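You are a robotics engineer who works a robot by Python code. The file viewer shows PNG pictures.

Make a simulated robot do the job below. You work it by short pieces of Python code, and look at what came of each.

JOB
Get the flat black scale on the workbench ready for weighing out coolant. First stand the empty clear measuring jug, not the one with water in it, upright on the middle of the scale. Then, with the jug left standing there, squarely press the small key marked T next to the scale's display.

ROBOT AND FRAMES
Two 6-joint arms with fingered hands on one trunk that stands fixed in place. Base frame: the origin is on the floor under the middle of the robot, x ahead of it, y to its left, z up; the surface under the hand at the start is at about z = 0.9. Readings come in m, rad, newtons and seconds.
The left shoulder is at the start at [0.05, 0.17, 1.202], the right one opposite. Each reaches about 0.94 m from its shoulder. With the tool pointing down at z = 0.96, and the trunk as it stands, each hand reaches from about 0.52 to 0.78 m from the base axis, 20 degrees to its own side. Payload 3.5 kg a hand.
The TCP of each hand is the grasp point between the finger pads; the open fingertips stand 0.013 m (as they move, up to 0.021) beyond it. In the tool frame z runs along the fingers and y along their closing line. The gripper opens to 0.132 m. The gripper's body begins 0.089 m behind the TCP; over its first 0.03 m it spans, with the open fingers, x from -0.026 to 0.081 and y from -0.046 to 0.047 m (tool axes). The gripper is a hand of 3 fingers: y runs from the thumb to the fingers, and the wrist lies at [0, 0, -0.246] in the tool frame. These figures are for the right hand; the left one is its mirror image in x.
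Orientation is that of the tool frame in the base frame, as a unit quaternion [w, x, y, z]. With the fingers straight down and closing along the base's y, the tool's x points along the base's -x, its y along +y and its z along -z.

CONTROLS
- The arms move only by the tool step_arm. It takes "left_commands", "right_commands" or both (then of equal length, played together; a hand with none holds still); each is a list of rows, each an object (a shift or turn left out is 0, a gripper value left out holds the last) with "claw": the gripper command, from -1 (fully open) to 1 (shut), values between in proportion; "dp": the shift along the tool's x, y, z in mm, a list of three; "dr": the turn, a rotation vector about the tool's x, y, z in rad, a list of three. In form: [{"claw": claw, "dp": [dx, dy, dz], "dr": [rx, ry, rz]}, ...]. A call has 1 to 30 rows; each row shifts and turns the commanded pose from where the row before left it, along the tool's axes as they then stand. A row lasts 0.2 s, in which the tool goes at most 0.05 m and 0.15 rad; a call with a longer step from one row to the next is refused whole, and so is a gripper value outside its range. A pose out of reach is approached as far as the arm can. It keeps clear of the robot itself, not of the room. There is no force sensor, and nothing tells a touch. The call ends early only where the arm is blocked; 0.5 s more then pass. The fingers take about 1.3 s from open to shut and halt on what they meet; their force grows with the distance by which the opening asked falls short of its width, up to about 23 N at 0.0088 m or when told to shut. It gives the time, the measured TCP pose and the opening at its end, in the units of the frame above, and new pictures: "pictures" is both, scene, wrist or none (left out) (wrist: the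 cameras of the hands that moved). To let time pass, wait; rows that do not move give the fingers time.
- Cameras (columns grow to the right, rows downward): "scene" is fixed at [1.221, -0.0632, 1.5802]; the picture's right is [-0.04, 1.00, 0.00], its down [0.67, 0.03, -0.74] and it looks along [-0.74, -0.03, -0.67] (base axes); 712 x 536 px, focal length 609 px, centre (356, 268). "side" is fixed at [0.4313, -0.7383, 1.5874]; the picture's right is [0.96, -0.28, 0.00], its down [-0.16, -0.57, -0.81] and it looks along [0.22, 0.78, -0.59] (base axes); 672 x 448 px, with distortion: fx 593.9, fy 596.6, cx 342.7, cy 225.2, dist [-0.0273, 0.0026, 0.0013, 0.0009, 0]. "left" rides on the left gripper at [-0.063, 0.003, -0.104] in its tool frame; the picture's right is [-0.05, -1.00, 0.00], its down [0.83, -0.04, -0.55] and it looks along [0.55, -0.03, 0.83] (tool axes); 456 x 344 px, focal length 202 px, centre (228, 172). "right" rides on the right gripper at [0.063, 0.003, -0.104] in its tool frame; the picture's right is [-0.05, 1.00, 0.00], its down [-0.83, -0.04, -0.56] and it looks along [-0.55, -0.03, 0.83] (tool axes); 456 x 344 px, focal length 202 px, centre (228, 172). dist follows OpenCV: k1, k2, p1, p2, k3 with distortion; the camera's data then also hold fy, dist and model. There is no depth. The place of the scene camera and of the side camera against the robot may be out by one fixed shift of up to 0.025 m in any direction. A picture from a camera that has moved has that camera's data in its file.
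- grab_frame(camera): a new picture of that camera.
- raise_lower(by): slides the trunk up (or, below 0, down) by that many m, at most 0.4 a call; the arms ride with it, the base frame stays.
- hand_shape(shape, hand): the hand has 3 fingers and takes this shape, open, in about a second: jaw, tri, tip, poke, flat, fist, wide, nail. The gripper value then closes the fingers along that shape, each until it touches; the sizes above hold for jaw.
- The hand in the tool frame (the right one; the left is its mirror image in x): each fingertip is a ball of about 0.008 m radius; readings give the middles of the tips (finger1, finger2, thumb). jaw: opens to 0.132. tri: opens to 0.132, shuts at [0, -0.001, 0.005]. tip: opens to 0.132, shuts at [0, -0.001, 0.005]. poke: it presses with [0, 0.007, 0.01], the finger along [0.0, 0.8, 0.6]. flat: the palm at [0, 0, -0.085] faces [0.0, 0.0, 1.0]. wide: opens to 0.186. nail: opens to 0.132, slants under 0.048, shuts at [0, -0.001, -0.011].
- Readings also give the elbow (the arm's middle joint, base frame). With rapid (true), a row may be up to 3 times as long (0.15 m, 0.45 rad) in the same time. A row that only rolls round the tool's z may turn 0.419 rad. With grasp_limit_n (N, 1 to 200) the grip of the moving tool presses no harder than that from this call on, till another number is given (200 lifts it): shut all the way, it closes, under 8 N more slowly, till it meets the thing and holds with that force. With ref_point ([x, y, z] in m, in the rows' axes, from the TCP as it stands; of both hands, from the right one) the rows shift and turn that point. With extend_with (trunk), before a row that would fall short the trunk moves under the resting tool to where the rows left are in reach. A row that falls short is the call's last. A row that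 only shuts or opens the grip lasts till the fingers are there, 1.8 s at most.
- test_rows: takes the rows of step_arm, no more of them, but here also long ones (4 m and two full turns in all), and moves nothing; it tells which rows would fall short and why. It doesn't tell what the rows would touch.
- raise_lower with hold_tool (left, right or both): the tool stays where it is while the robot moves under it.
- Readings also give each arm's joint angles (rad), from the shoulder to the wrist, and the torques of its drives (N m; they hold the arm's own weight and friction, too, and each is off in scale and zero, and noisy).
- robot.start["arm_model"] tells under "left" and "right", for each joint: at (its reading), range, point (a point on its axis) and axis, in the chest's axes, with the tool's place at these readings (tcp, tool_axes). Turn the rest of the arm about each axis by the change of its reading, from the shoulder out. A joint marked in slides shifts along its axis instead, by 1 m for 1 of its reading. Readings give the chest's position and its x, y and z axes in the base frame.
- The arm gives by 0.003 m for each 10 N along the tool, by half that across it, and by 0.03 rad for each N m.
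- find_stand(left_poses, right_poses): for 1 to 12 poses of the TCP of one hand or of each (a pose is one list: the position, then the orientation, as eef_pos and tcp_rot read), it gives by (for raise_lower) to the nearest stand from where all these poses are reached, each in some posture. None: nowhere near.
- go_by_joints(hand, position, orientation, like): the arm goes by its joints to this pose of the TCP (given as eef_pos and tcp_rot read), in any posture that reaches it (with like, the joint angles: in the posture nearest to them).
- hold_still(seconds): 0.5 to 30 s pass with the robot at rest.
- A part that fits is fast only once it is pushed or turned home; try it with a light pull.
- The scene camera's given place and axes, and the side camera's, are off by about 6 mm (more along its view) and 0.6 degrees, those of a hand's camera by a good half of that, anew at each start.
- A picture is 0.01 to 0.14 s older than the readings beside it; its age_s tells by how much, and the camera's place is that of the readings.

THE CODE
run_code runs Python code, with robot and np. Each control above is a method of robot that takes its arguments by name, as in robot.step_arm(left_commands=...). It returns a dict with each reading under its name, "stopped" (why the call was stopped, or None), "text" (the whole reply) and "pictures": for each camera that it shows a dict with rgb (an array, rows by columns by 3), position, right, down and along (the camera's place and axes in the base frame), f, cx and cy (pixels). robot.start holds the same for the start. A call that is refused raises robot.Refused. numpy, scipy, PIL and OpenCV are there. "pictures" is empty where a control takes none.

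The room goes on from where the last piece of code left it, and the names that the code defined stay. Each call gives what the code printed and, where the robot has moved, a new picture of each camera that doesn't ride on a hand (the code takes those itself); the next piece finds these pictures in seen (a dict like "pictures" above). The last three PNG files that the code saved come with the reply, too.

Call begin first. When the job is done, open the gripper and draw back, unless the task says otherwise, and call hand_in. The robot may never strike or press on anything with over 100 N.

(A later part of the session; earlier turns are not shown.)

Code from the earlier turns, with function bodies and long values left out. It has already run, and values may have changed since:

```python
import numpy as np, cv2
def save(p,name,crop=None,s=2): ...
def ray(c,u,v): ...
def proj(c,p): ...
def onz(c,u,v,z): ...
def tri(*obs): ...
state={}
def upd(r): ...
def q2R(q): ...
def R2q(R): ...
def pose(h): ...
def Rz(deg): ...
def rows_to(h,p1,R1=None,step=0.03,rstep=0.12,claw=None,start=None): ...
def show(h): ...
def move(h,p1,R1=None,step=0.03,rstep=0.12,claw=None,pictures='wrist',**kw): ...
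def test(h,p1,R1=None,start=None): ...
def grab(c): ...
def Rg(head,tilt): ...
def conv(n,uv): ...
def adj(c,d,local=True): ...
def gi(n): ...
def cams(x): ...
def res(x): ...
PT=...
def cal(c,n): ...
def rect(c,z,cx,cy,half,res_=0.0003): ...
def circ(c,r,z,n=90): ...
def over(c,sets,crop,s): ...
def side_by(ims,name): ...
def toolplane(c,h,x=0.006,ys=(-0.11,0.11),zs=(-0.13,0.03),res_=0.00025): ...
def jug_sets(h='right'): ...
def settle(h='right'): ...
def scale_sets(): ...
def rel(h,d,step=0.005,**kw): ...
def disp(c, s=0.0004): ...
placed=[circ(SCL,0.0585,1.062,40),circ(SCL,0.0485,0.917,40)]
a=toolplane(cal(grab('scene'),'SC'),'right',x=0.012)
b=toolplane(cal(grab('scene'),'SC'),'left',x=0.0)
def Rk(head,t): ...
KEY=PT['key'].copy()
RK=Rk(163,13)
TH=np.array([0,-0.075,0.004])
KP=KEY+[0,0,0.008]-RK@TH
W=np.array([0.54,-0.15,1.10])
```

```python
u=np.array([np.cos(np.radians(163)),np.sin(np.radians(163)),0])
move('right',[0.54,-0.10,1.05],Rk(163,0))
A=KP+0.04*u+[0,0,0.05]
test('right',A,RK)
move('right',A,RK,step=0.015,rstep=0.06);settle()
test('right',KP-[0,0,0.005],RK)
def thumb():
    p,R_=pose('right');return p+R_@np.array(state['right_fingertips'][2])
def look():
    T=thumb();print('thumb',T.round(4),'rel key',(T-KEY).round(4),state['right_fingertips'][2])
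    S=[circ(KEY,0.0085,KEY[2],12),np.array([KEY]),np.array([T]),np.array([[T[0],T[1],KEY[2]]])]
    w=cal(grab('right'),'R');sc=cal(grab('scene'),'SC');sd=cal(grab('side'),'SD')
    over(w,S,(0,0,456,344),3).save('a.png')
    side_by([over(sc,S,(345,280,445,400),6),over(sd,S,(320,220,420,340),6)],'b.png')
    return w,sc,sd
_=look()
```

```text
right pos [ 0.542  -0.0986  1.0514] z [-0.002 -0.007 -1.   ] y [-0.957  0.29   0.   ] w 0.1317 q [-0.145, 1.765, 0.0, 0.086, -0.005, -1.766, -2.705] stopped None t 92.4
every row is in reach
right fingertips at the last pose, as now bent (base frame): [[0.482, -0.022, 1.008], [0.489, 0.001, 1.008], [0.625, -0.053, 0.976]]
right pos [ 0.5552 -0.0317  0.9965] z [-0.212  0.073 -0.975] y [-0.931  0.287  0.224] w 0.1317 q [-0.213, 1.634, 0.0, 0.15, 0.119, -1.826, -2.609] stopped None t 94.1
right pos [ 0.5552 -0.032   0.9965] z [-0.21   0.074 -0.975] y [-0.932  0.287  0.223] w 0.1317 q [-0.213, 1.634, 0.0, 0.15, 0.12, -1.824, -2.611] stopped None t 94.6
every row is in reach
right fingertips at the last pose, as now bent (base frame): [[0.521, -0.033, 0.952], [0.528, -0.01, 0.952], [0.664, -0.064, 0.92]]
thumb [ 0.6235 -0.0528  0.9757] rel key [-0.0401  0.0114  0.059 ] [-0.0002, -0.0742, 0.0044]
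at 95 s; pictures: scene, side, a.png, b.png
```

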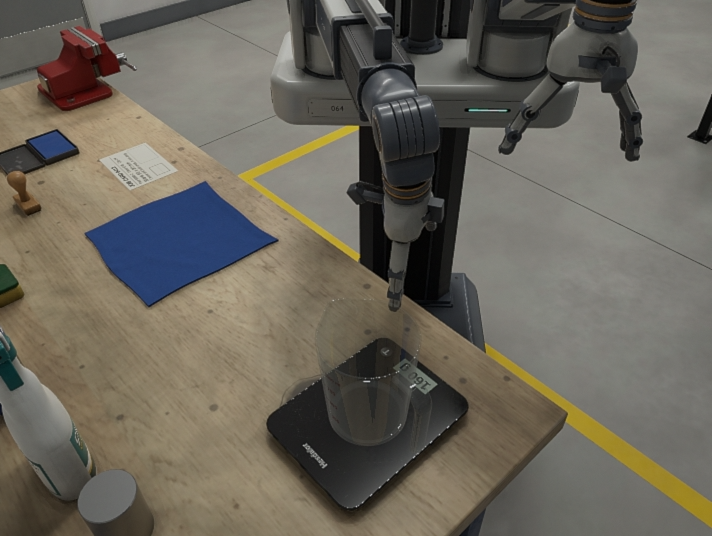

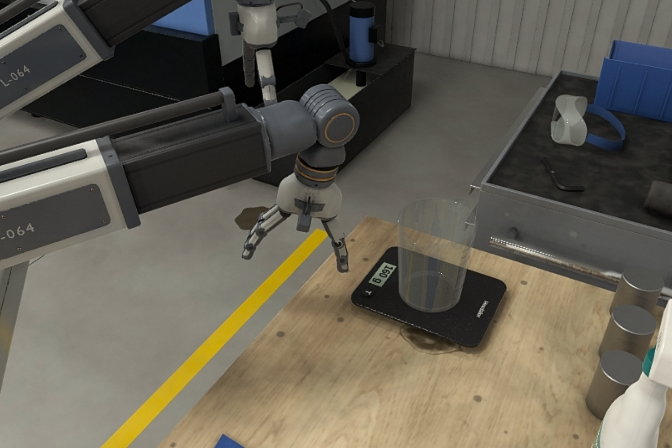

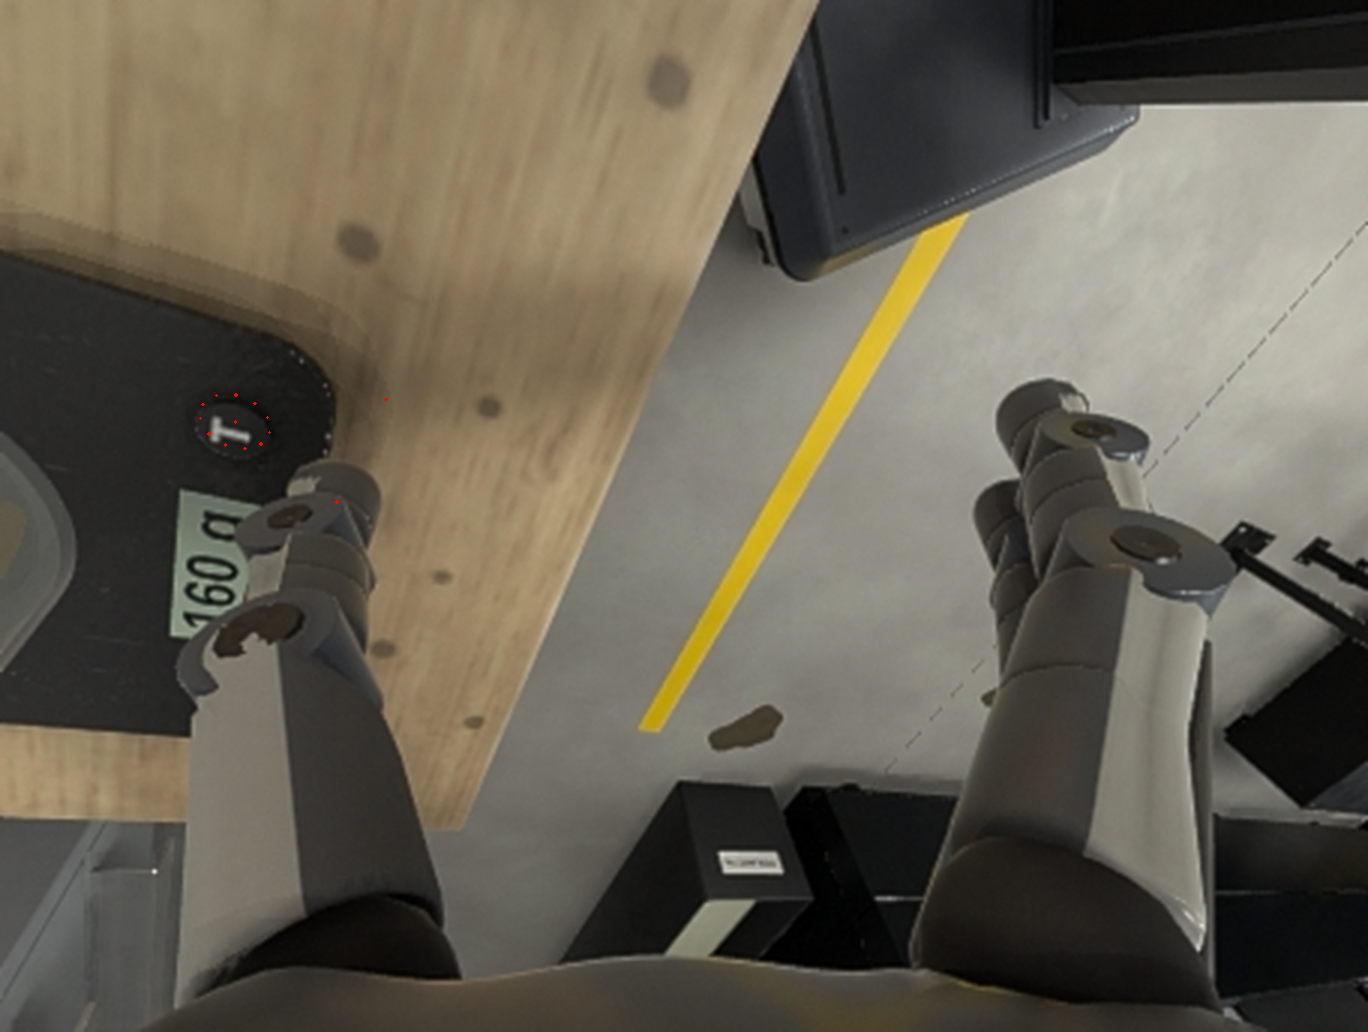

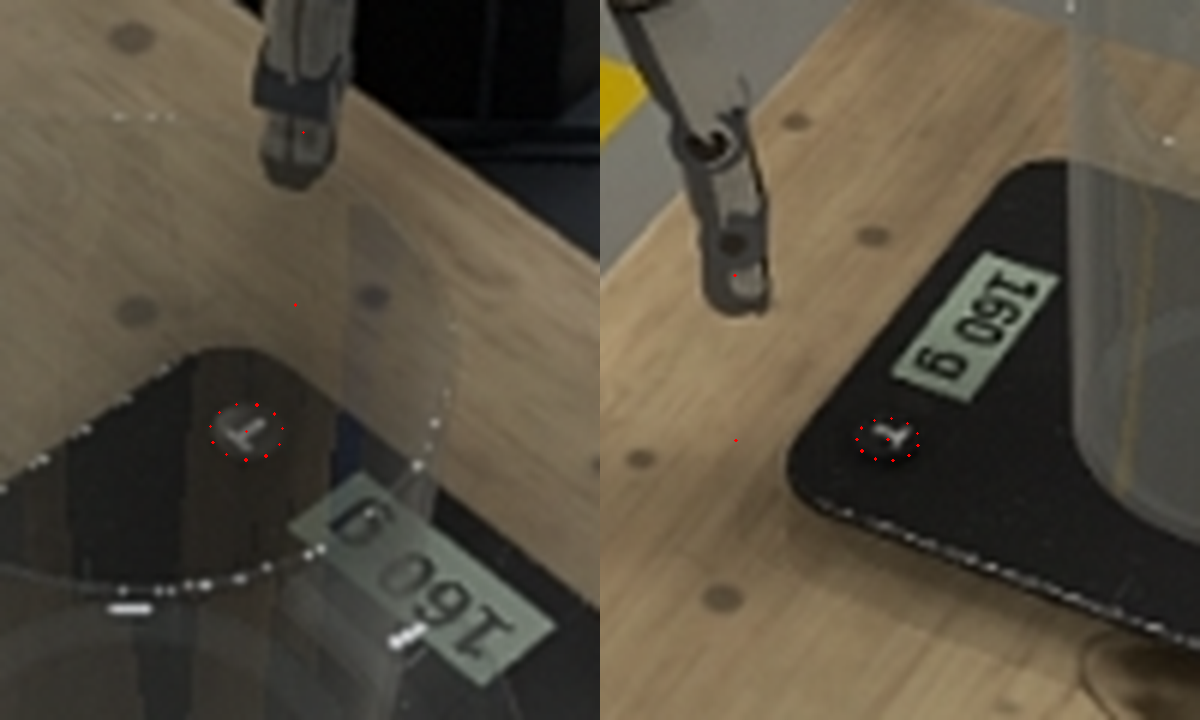

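```python
T=thumb();rel('right',KEY+[0,0.0015,0.008+0.012]-T,step=0.008);settle()
w,sc,sd=look()
```

```text
right pos [ 0.5969 -0.0417  0.9565] z [-0.21   0.074 -0.975] y [-0.932  0.287  0.223] w 0.1317 q [-0.182, 1.566, 0.0, 0.187, 0.113, -1.759, -2.649] stopped None t 96.6
right pos [ 0.597  -0.0418  0.9565] z [-0.209  0.073 -0.975] y [-0.932  0.287  0.221] w 0.1317 q [-0.182, 1.566, 0.0, 0.187, 0.112, -1.759, -2.649] stopped None t 97.1
thumb [ 0.6653 -0.0626  0.9358] rel key [0.0017 0.0015 0.0191] [-0.0002, -0.0742, 0.0044]
at 97 s; pictures: scene, side, a.png, b.png
```

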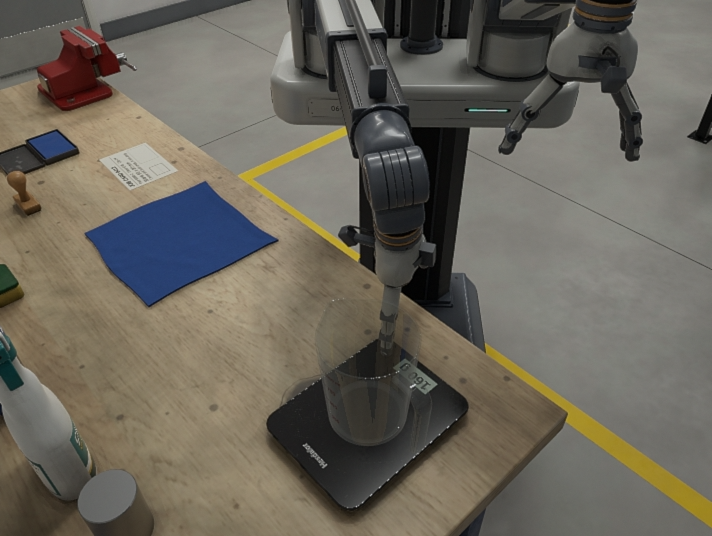

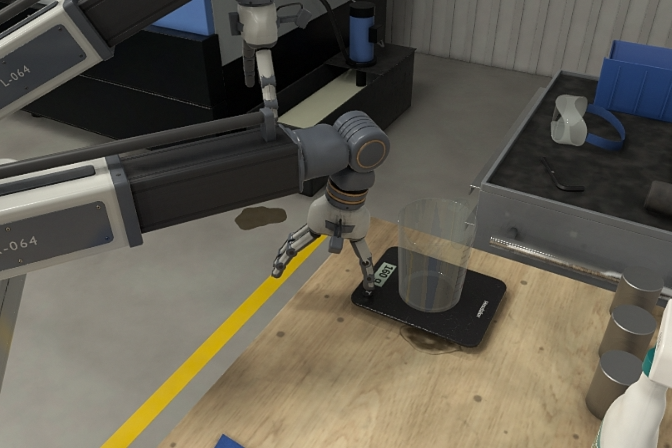

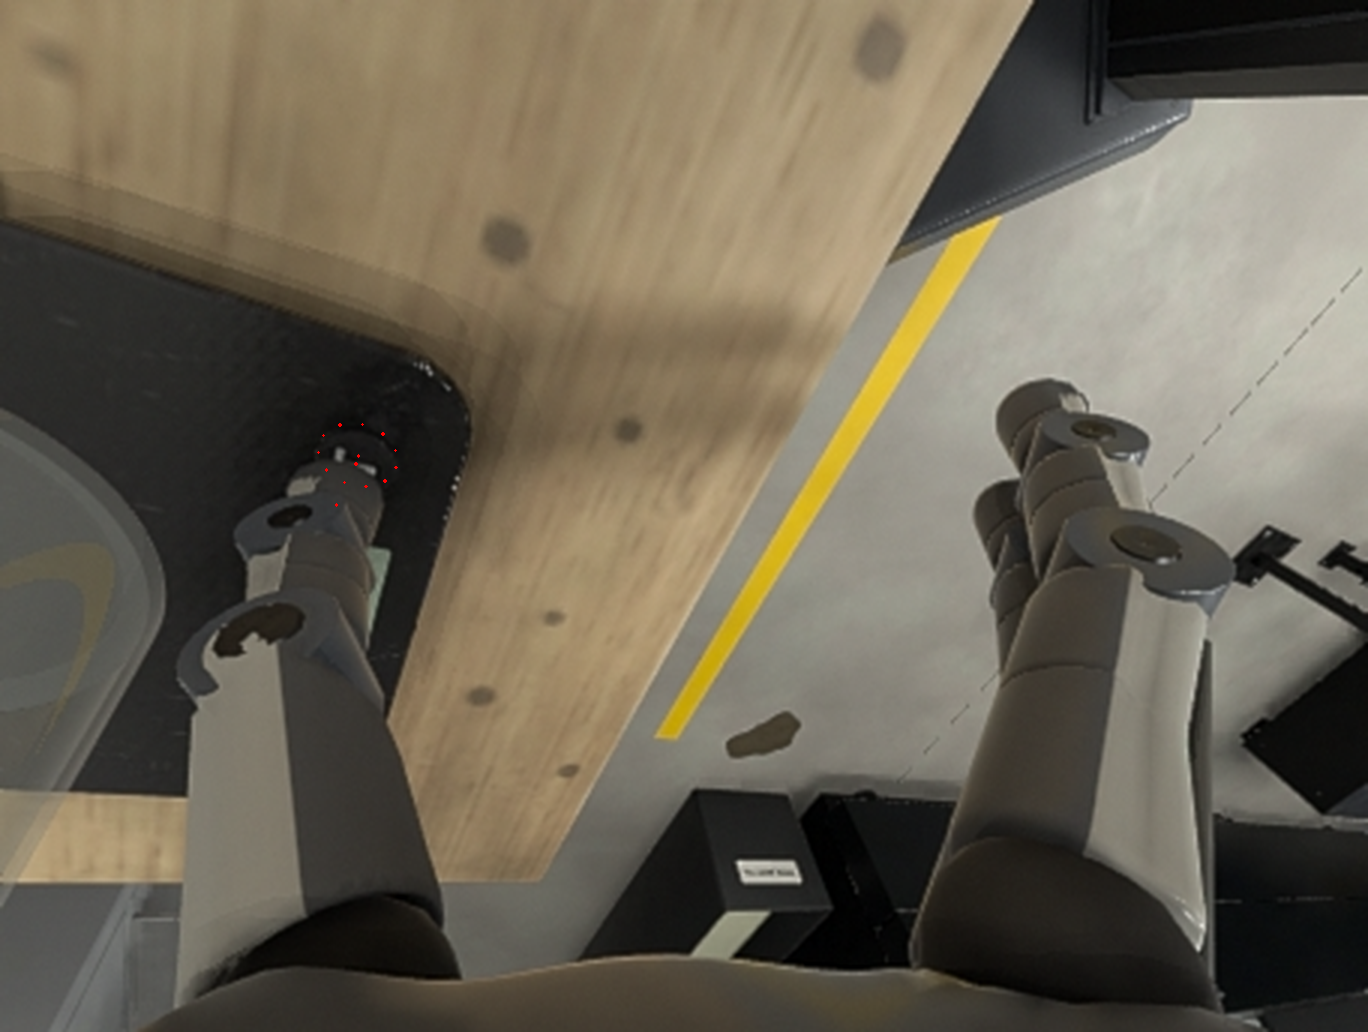

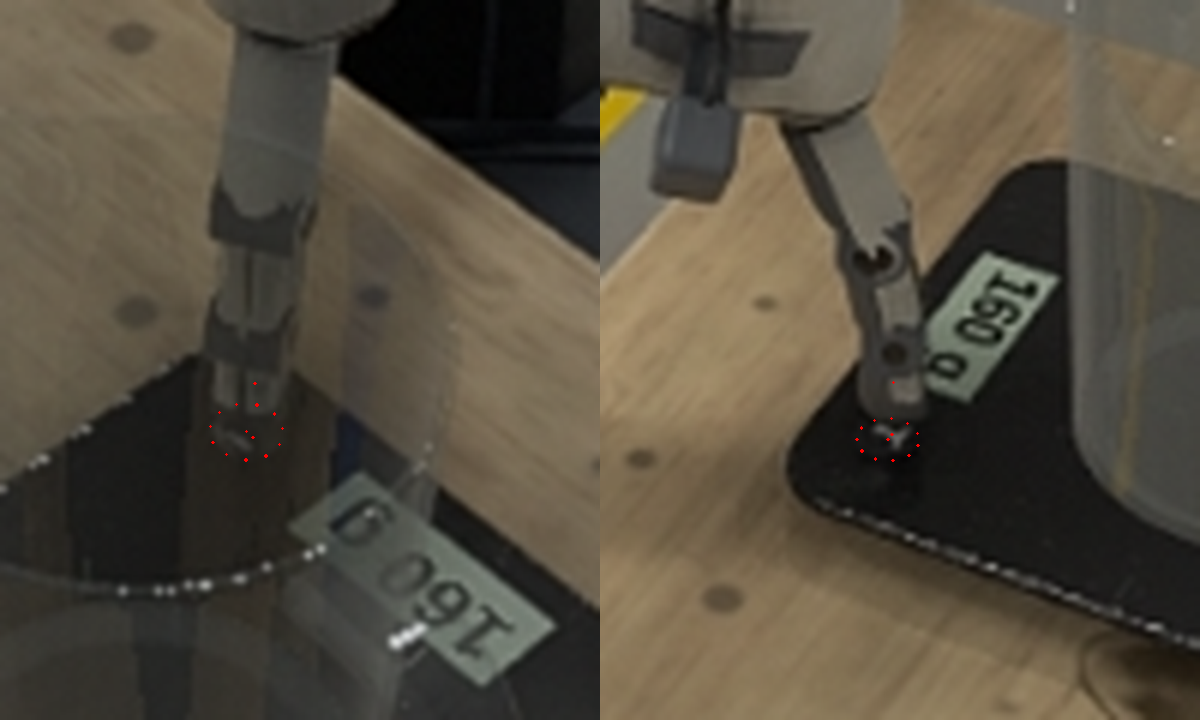

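```python
rel('right',[-0.0008,0,-0.007],step=0.002)
ims=[disp(cal(grab('side'),'SD'),0.0003)]
for i in range(3):
    rel('right',[0,0,-0.0013],step=0.002);print(thumb().round(4),state['right_fingertips'][2],state['right_joint torques'])
    ims.append(disp(cal(grab('side'),'SD'),0.0003))
side_by(ims,'d.png')
_=look()
```

```text
right pos [ 0.5946 -0.0393  0.9491] z [-0.209  0.073 -0.975] y [-0.932  0.287  0.221] w 0.1317 q [-0.185, 1.553, 0.0, 0.187, 0.113, -1.747, -2.648] stopped None t 98.1
right pos [ 0.5949 -0.0413  0.9487] z [-0.208  0.074 -0.975] y [-0.933  0.286  0.22 ] w 0.1317 q [-0.183, 1.552, 0.0, 0.185, 0.112, -1.744, -2.651] stopped None t 98.8
[ 0.6632 -0.062   0.9281] [-0.0002, -0.0742, 0.0044] [1.0, 9.13, 0.24, -0.17, -0.03, -0.07, 0.07]
right pos [ 0.5942 -0.0417  0.9466] z [-0.207  0.072 -0.976] y [-0.933  0.285  0.219] w 0.1309 q [-0.183, 1.55, 0.0, 0.185, 0.11, -1.74, -2.651] stopped None t 99.5
[ 0.6641 -0.0632  0.9262] [0.0002, -0.0758, 0.0039] [0.52, 8.5, 0.21, -0.15, 0.07, -0.1, 0.08]
right pos [ 0.5942 -0.0417  0.9461] z [-0.206  0.071 -0.976] y [-0.934  0.285  0.217] w 0.131 q [-0.185, 1.55, 0.0, 0.185, 0.11, -1.738, -2.649] stopped None t 99.9
[ 0.6641 -0.0632  0.9258] [0.0002, -0.0758, 0.0039] [0.9, 8.06, 0.2, -0.15, 0.14, -0.09, 0.07]
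thumb [ 0.6641 -0.0632  0.9258] rel key [0.0006 0.0009 0.0091] [0.0002, -0.0758, 0.0039]
at 100 s; pictures: scene, side, d.png, a.png, b.png
```

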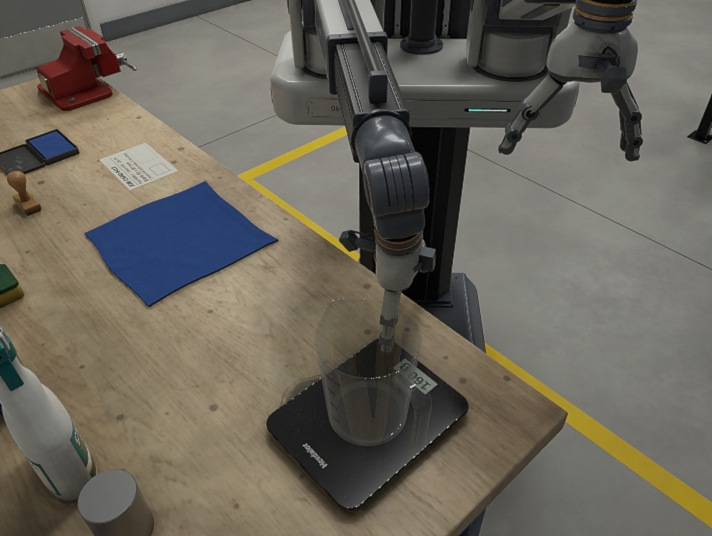

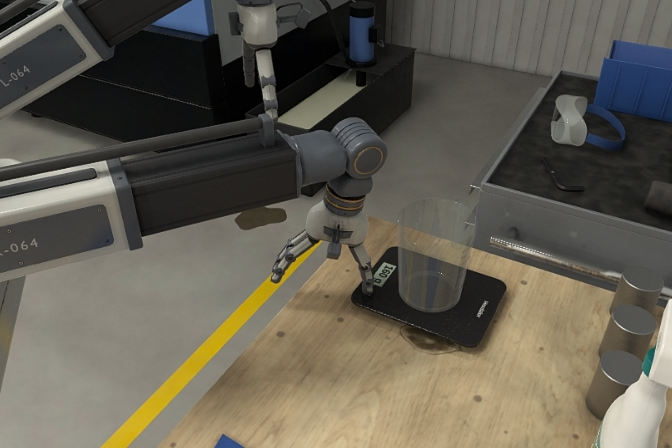

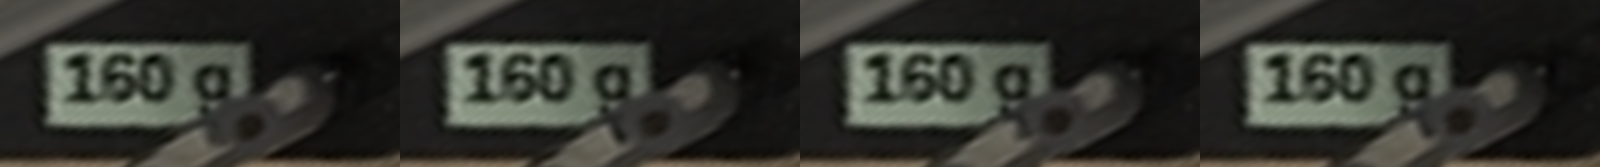

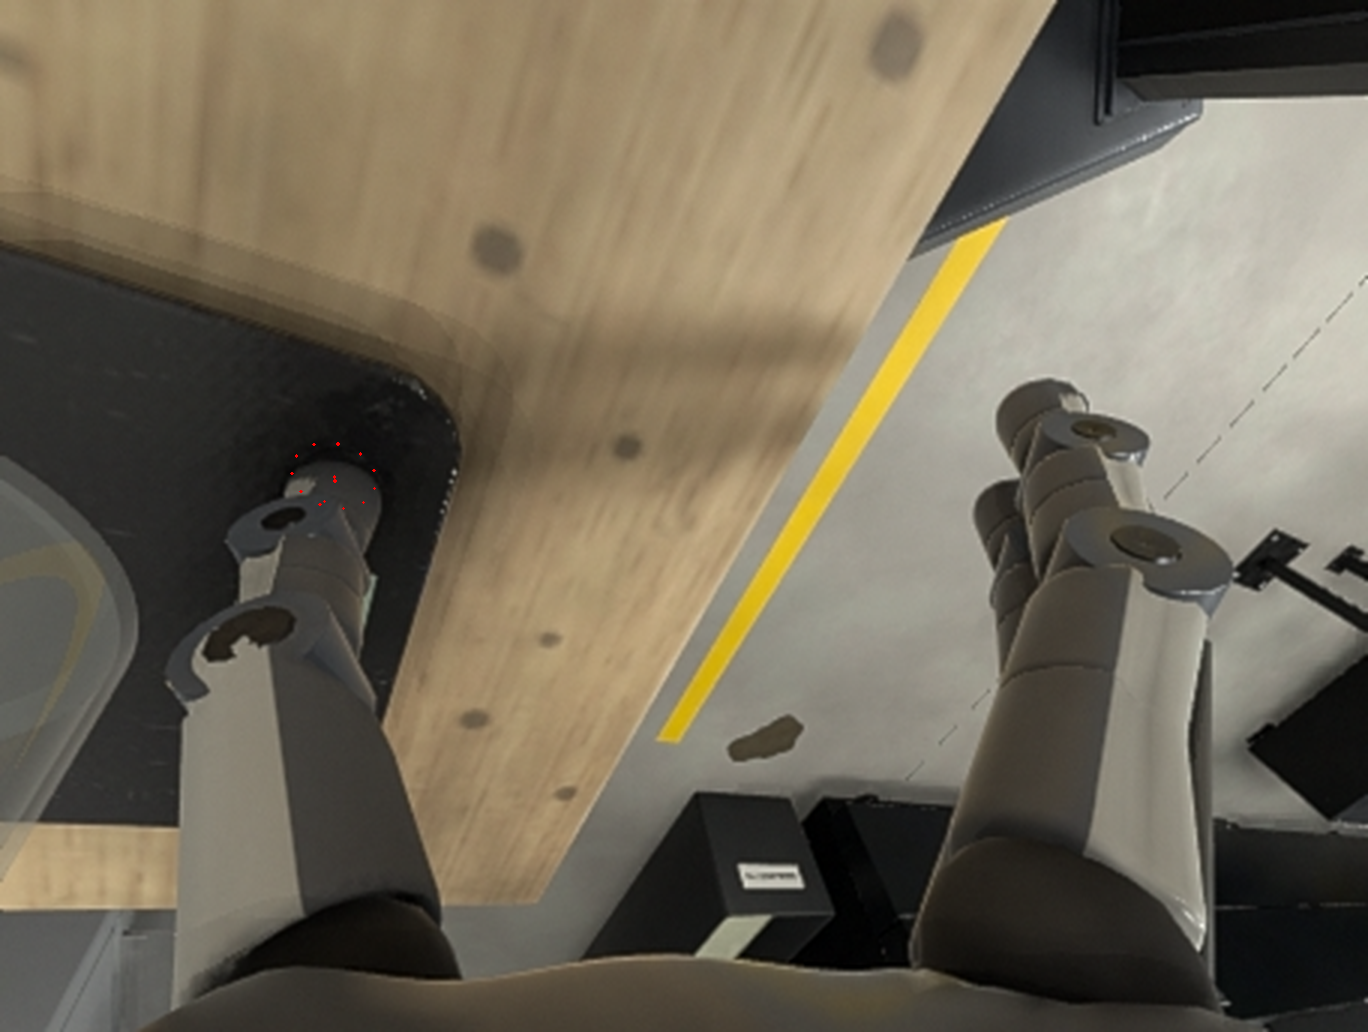

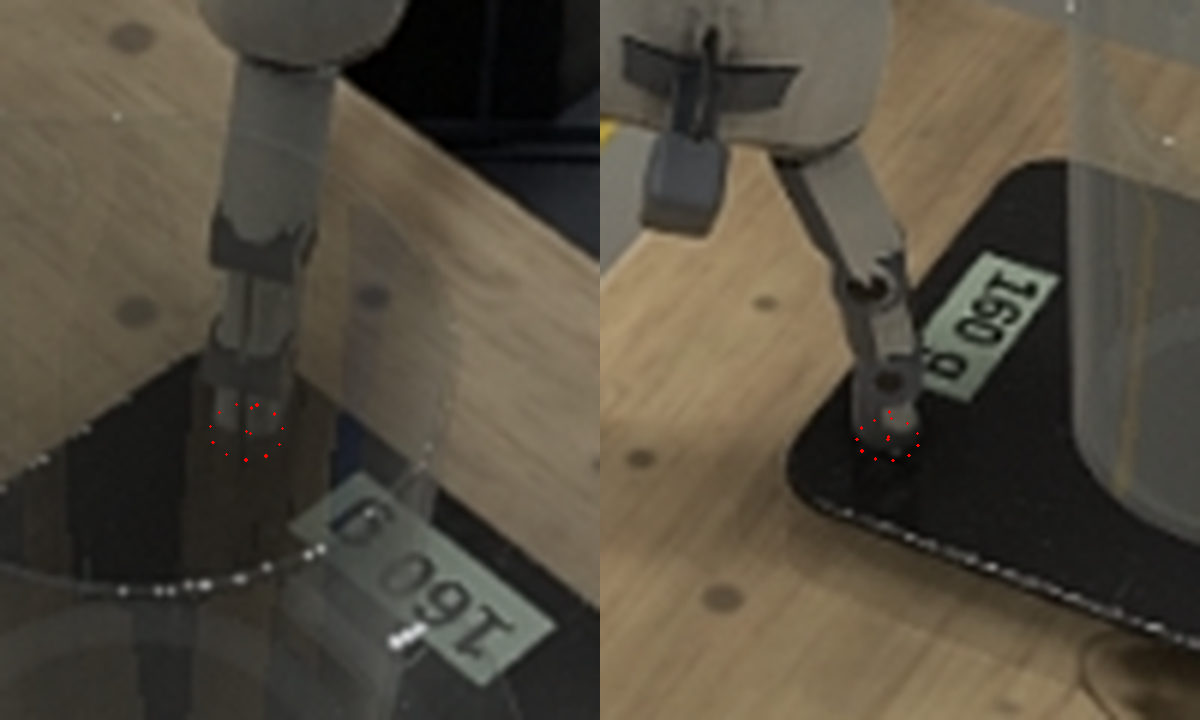

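```python
ims=[]
for i in range(2):
    rel('right',[0,0,-0.0012],step=0.002);print(thumb().round(4),state['right_fingertips'][2],state['right_joint torques'])
    ims.append(disp(cal(grab('side'),'SD'),0.0003))
side_by(ims,'d.png')
_=look()
```

```text
right pos [ 0.5948 -0.0408  0.9458] z [-0.201  0.072 -0.977] y [-0.934  0.288  0.213] w 0.1315 q [-0.185, 1.548, 0.0, 0.183, 0.108, -1.733, -2.649] stopped None t 100.4
[ 0.6636 -0.0625  0.9265] [0.0005, -0.0746, 0.0035] [0.47, 7.28, 0.14, 0.04, 0.06, -0.09, 0.08]
right pos [ 0.5946 -0.0407  0.9453] z [-0.196  0.068 -0.978] y [-0.935  0.287  0.207] w 0.1318 q [-0.187, 1.548, 0.0, 0.183, 0.106, -1.728, -2.649] stopped None t 100.9
[ 0.6635 -0.0623  0.9264] [0.0005, -0.0746, 0.0035] [0.65, 6.18, 0.24, 0.64, 0.06, -0.04, 0.1]
thumb [ 0.6635 -0.0623  0.9264] rel key [0.     0.0018 0.0097] [0.0005, -0.0746, 0.0035]
at 101 s; pictures: scene, side, d.png, a.png, b.png
```

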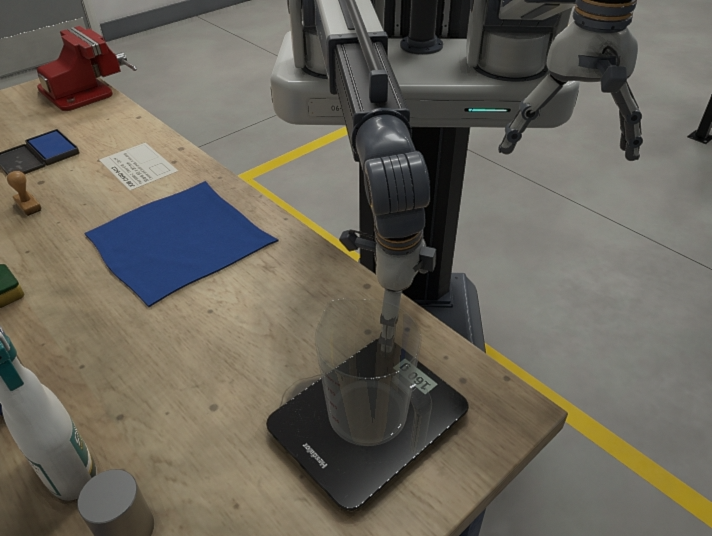

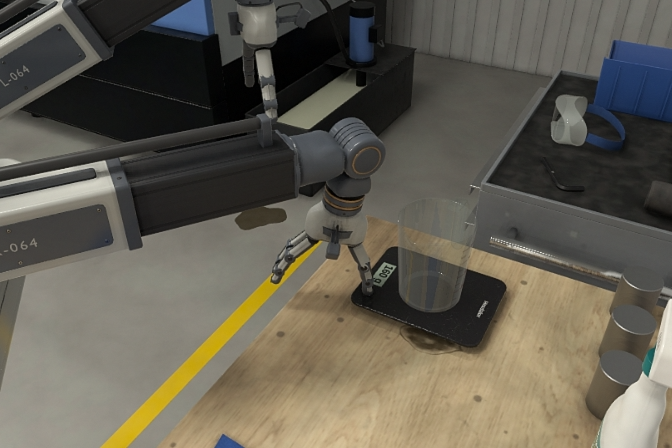

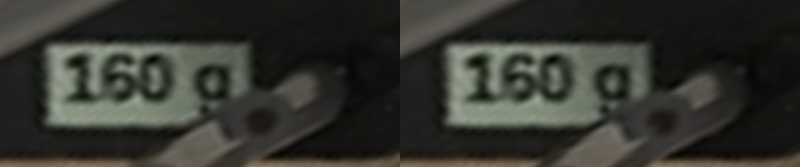

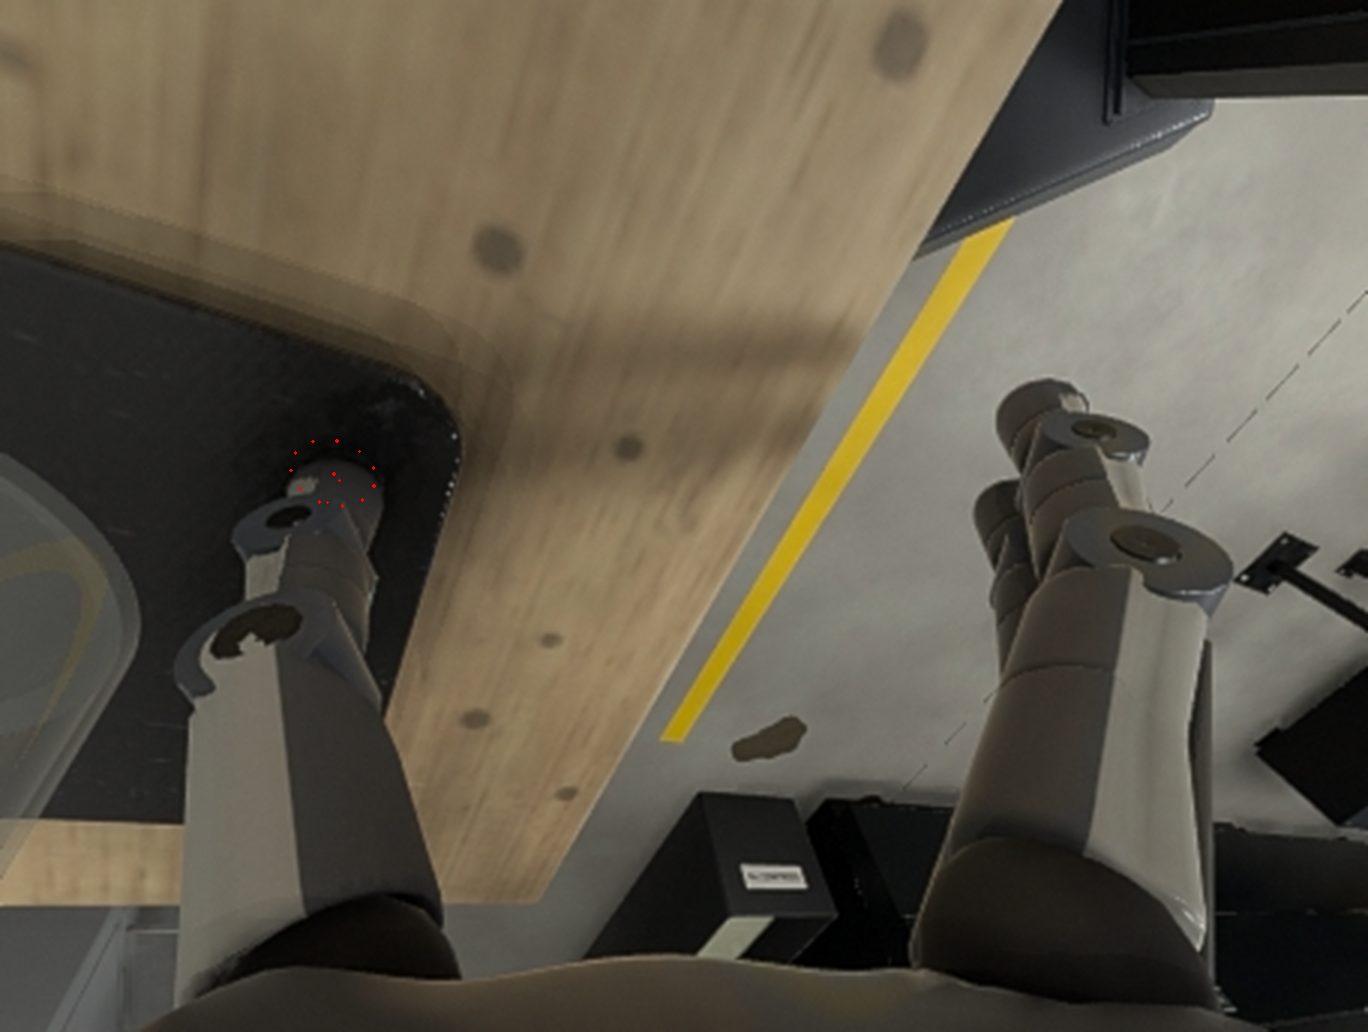

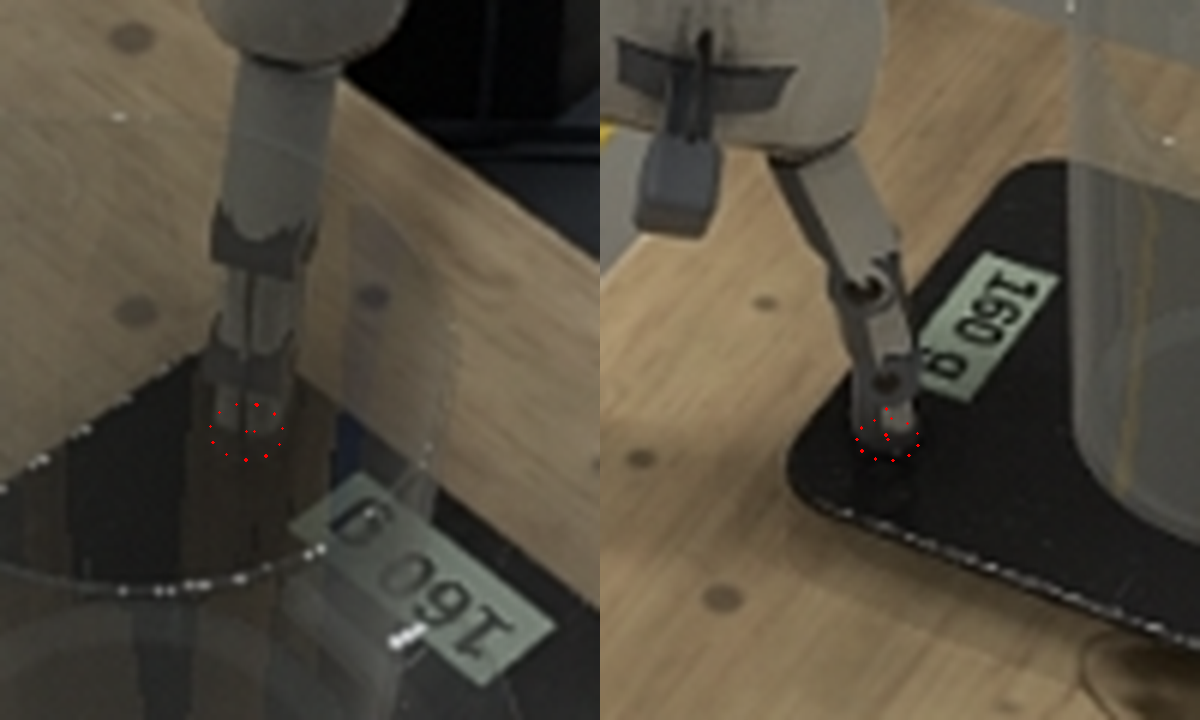

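```python
rel('right',[0,0,0.022],step=0.004)
ims=[disp(cal(grab('side'),'SD'),0.0003)]
upd(robot.hold_still(seconds=1.5));ims.append(disp(cal(grab('side'),'SD'),0.0003))
side_by(ims,'d.png')
_=look()
```

```text
right pos [ 0.5955 -0.0423  0.9649] z [-0.209  0.075 -0.975] y [-0.933  0.284  0.222] w 0.131 q [-0.182, 1.58, 0.0, 0.185, 0.113, -1.773, -2.649] stopped None t 102.5
thumb [ 0.6641 -0.0635  0.945 ] rel key [0.0005 0.0006 0.0283] [0.0005, -0.0746, 0.0035]
at 104 s; pictures: scene, side, d.png, a.png, b.png
```

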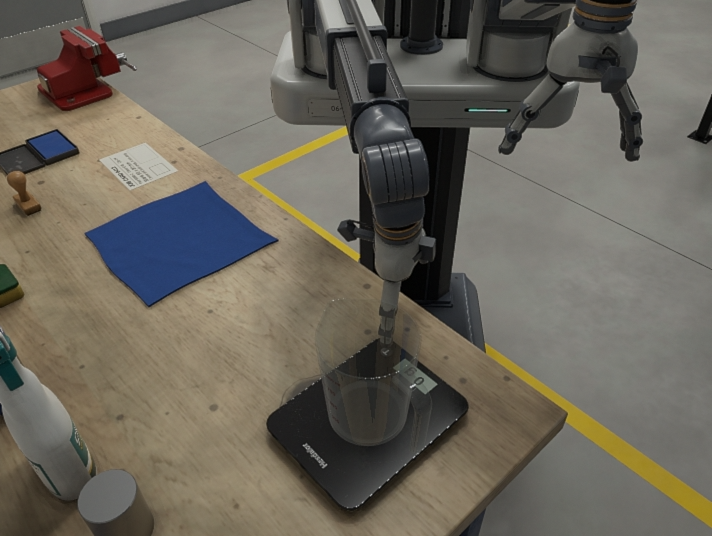

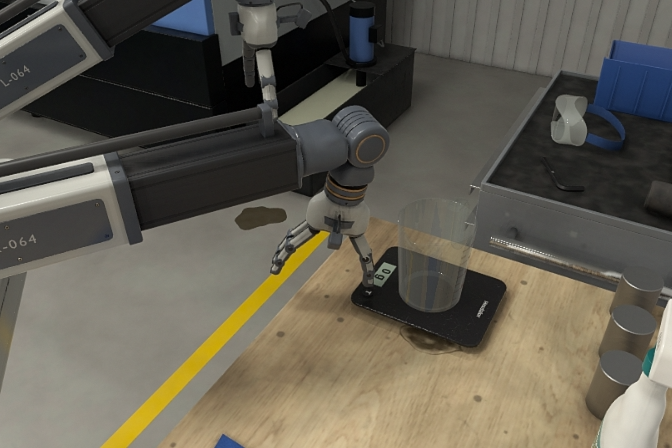

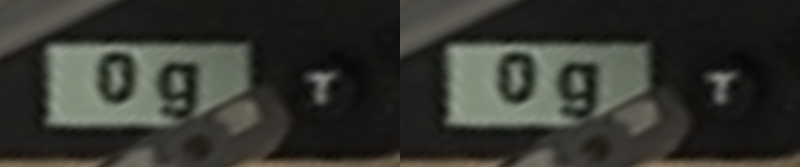

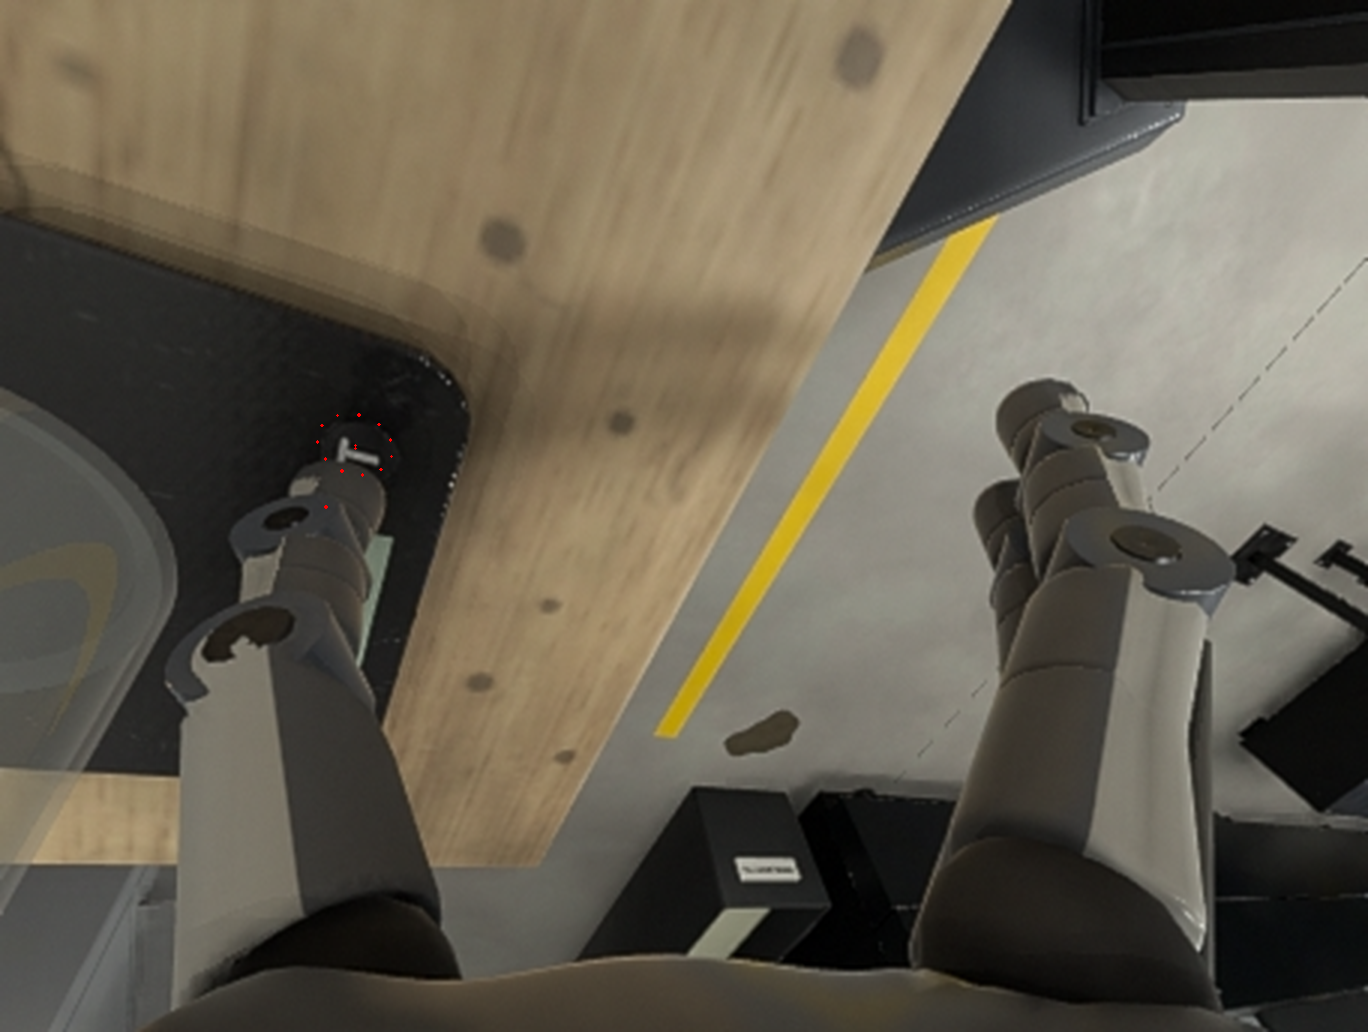

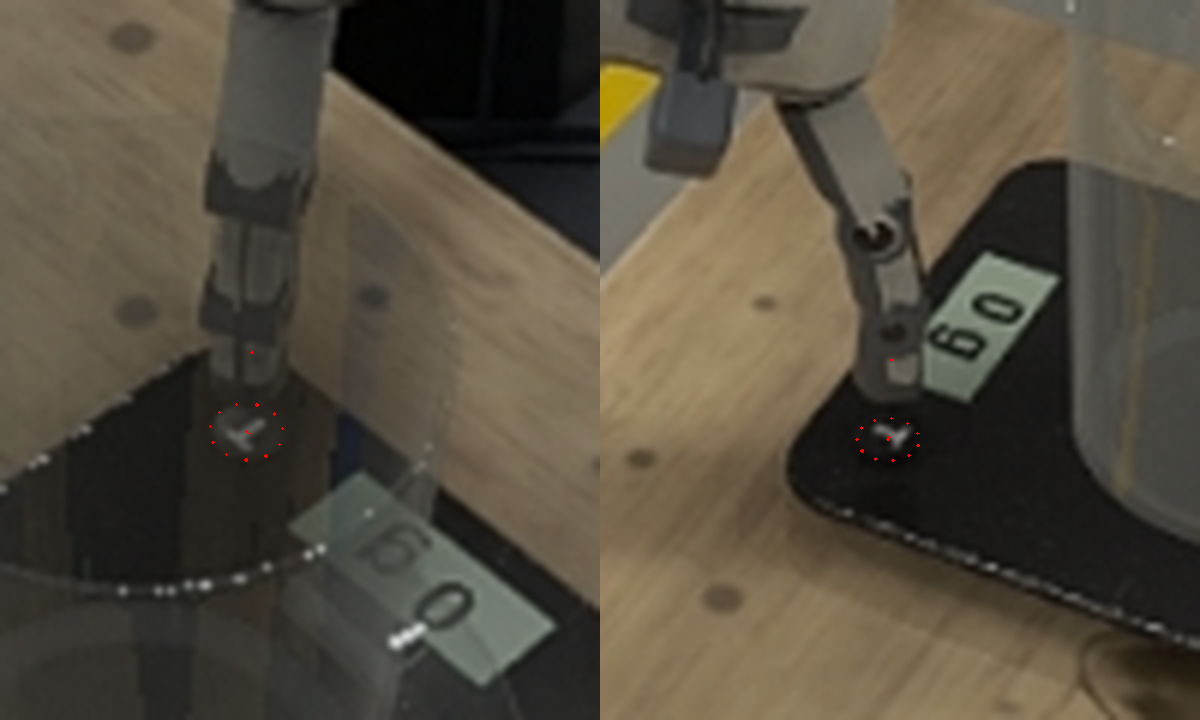

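```python
rel('right',0.06*u+np.array([0,0,0.05]),step=0.012)
move('right',[0.50,-0.20,1.15],Rk(150,0),step=0.025)
upd(robot.hold_still(seconds=3));show('right');show('left')
sc=cal(grab('scene'),'SC');sd=cal(grab('side'),'SD')
side_by([over(sc,placed+scale_sets()[1:],(255,280,485,520),3),over(sd,placed+scale_sets()[1:],(335,180,525,360),4)],'a.png')
disp(sd,0.0003).save('d.png')
```

```text
right pos [ 0.5391 -0.0239  1.0161] z [-0.209  0.075 -0.975] y [-0.933  0.284  0.222] w 0.131 q [-0.232, 1.672, 0.0, 0.136, 0.126, -1.859, -2.585] stopped None t 106.0
right pos [ 0.5011 -0.198   1.149 ] z [-0.002 -0.004 -1.   ] y [-0.867  0.498  0.   ] w 0.131 q [0.061, 1.981, 0.0, 0.072, -0.005, -1.983, -2.683] stopped None t 108.3
right pos [ 0.5011 -0.1978  1.1489] z [-0.002 -0.004 -1.   ] y [-0.867  0.498  0.   ] w 0.131 q [0.059, 1.981, 0.0, 0.072, -0.005, -1.983, -2.683] stopped None t 111.3
left pos [0.551  0.1541 1.1867] z [-0.004  0.    -1.   ] y [0. 1. 0.] w 0.1316 q [-0.031, 2.004, 0.0, 0.131, 0.0, -2.005, 1.604] stopped None t 111.3
at 111 s; pictures: scene, side, a.png, d.png
```

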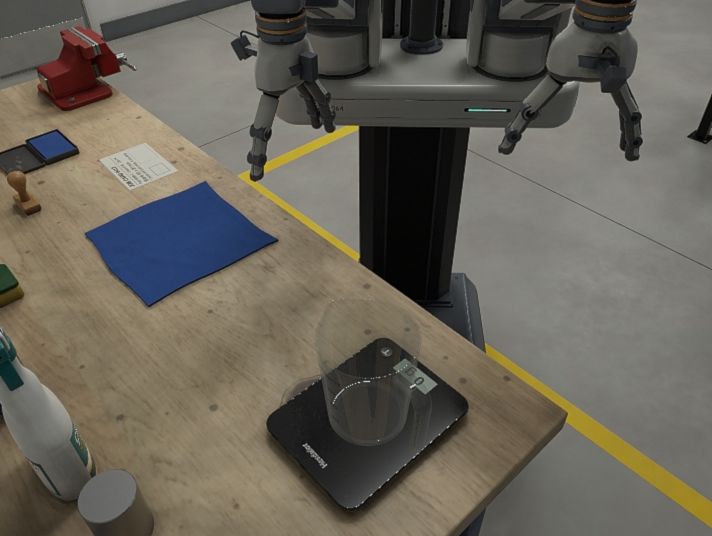

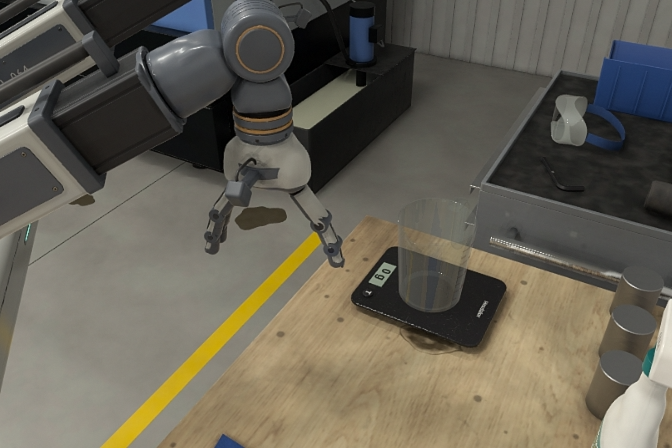

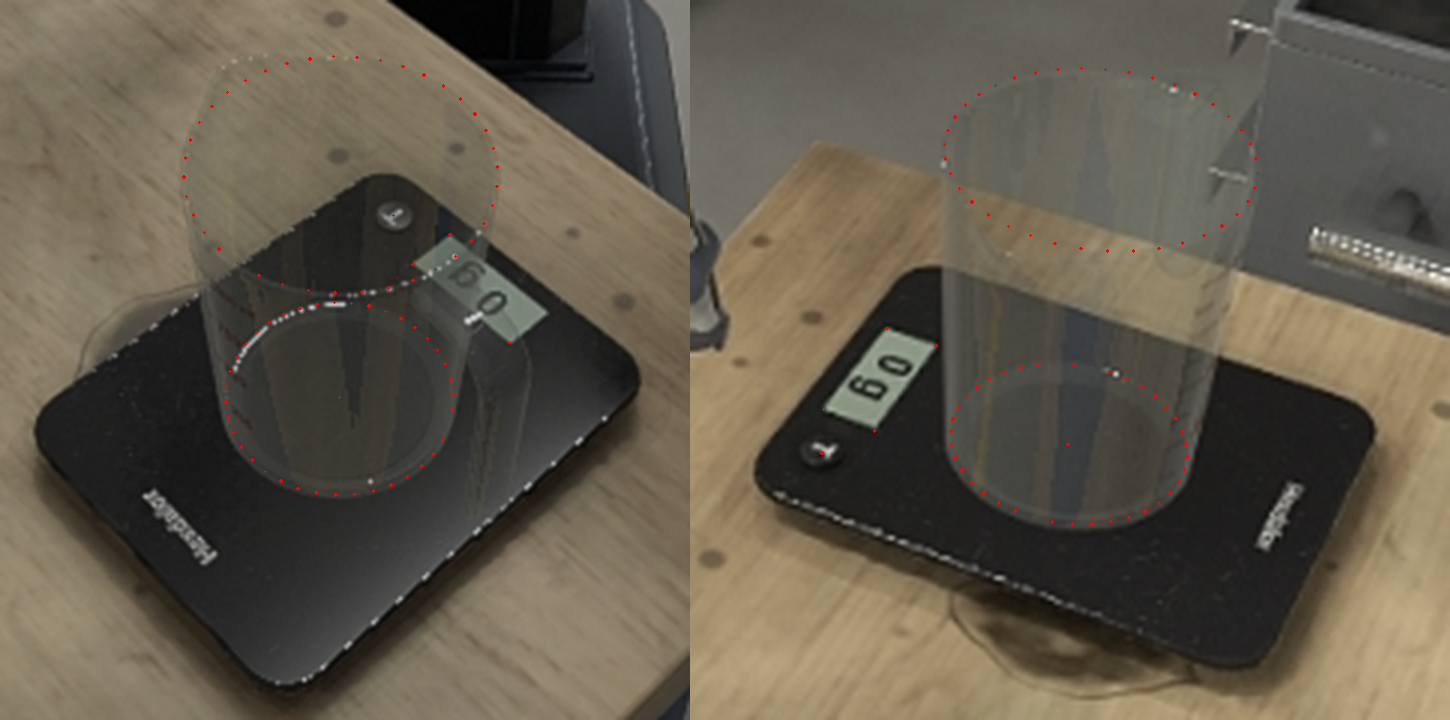

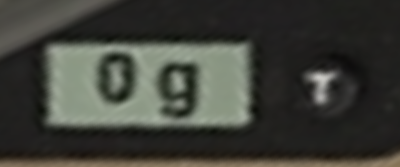

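Request:
hand_in()

```text
Handed in.
```

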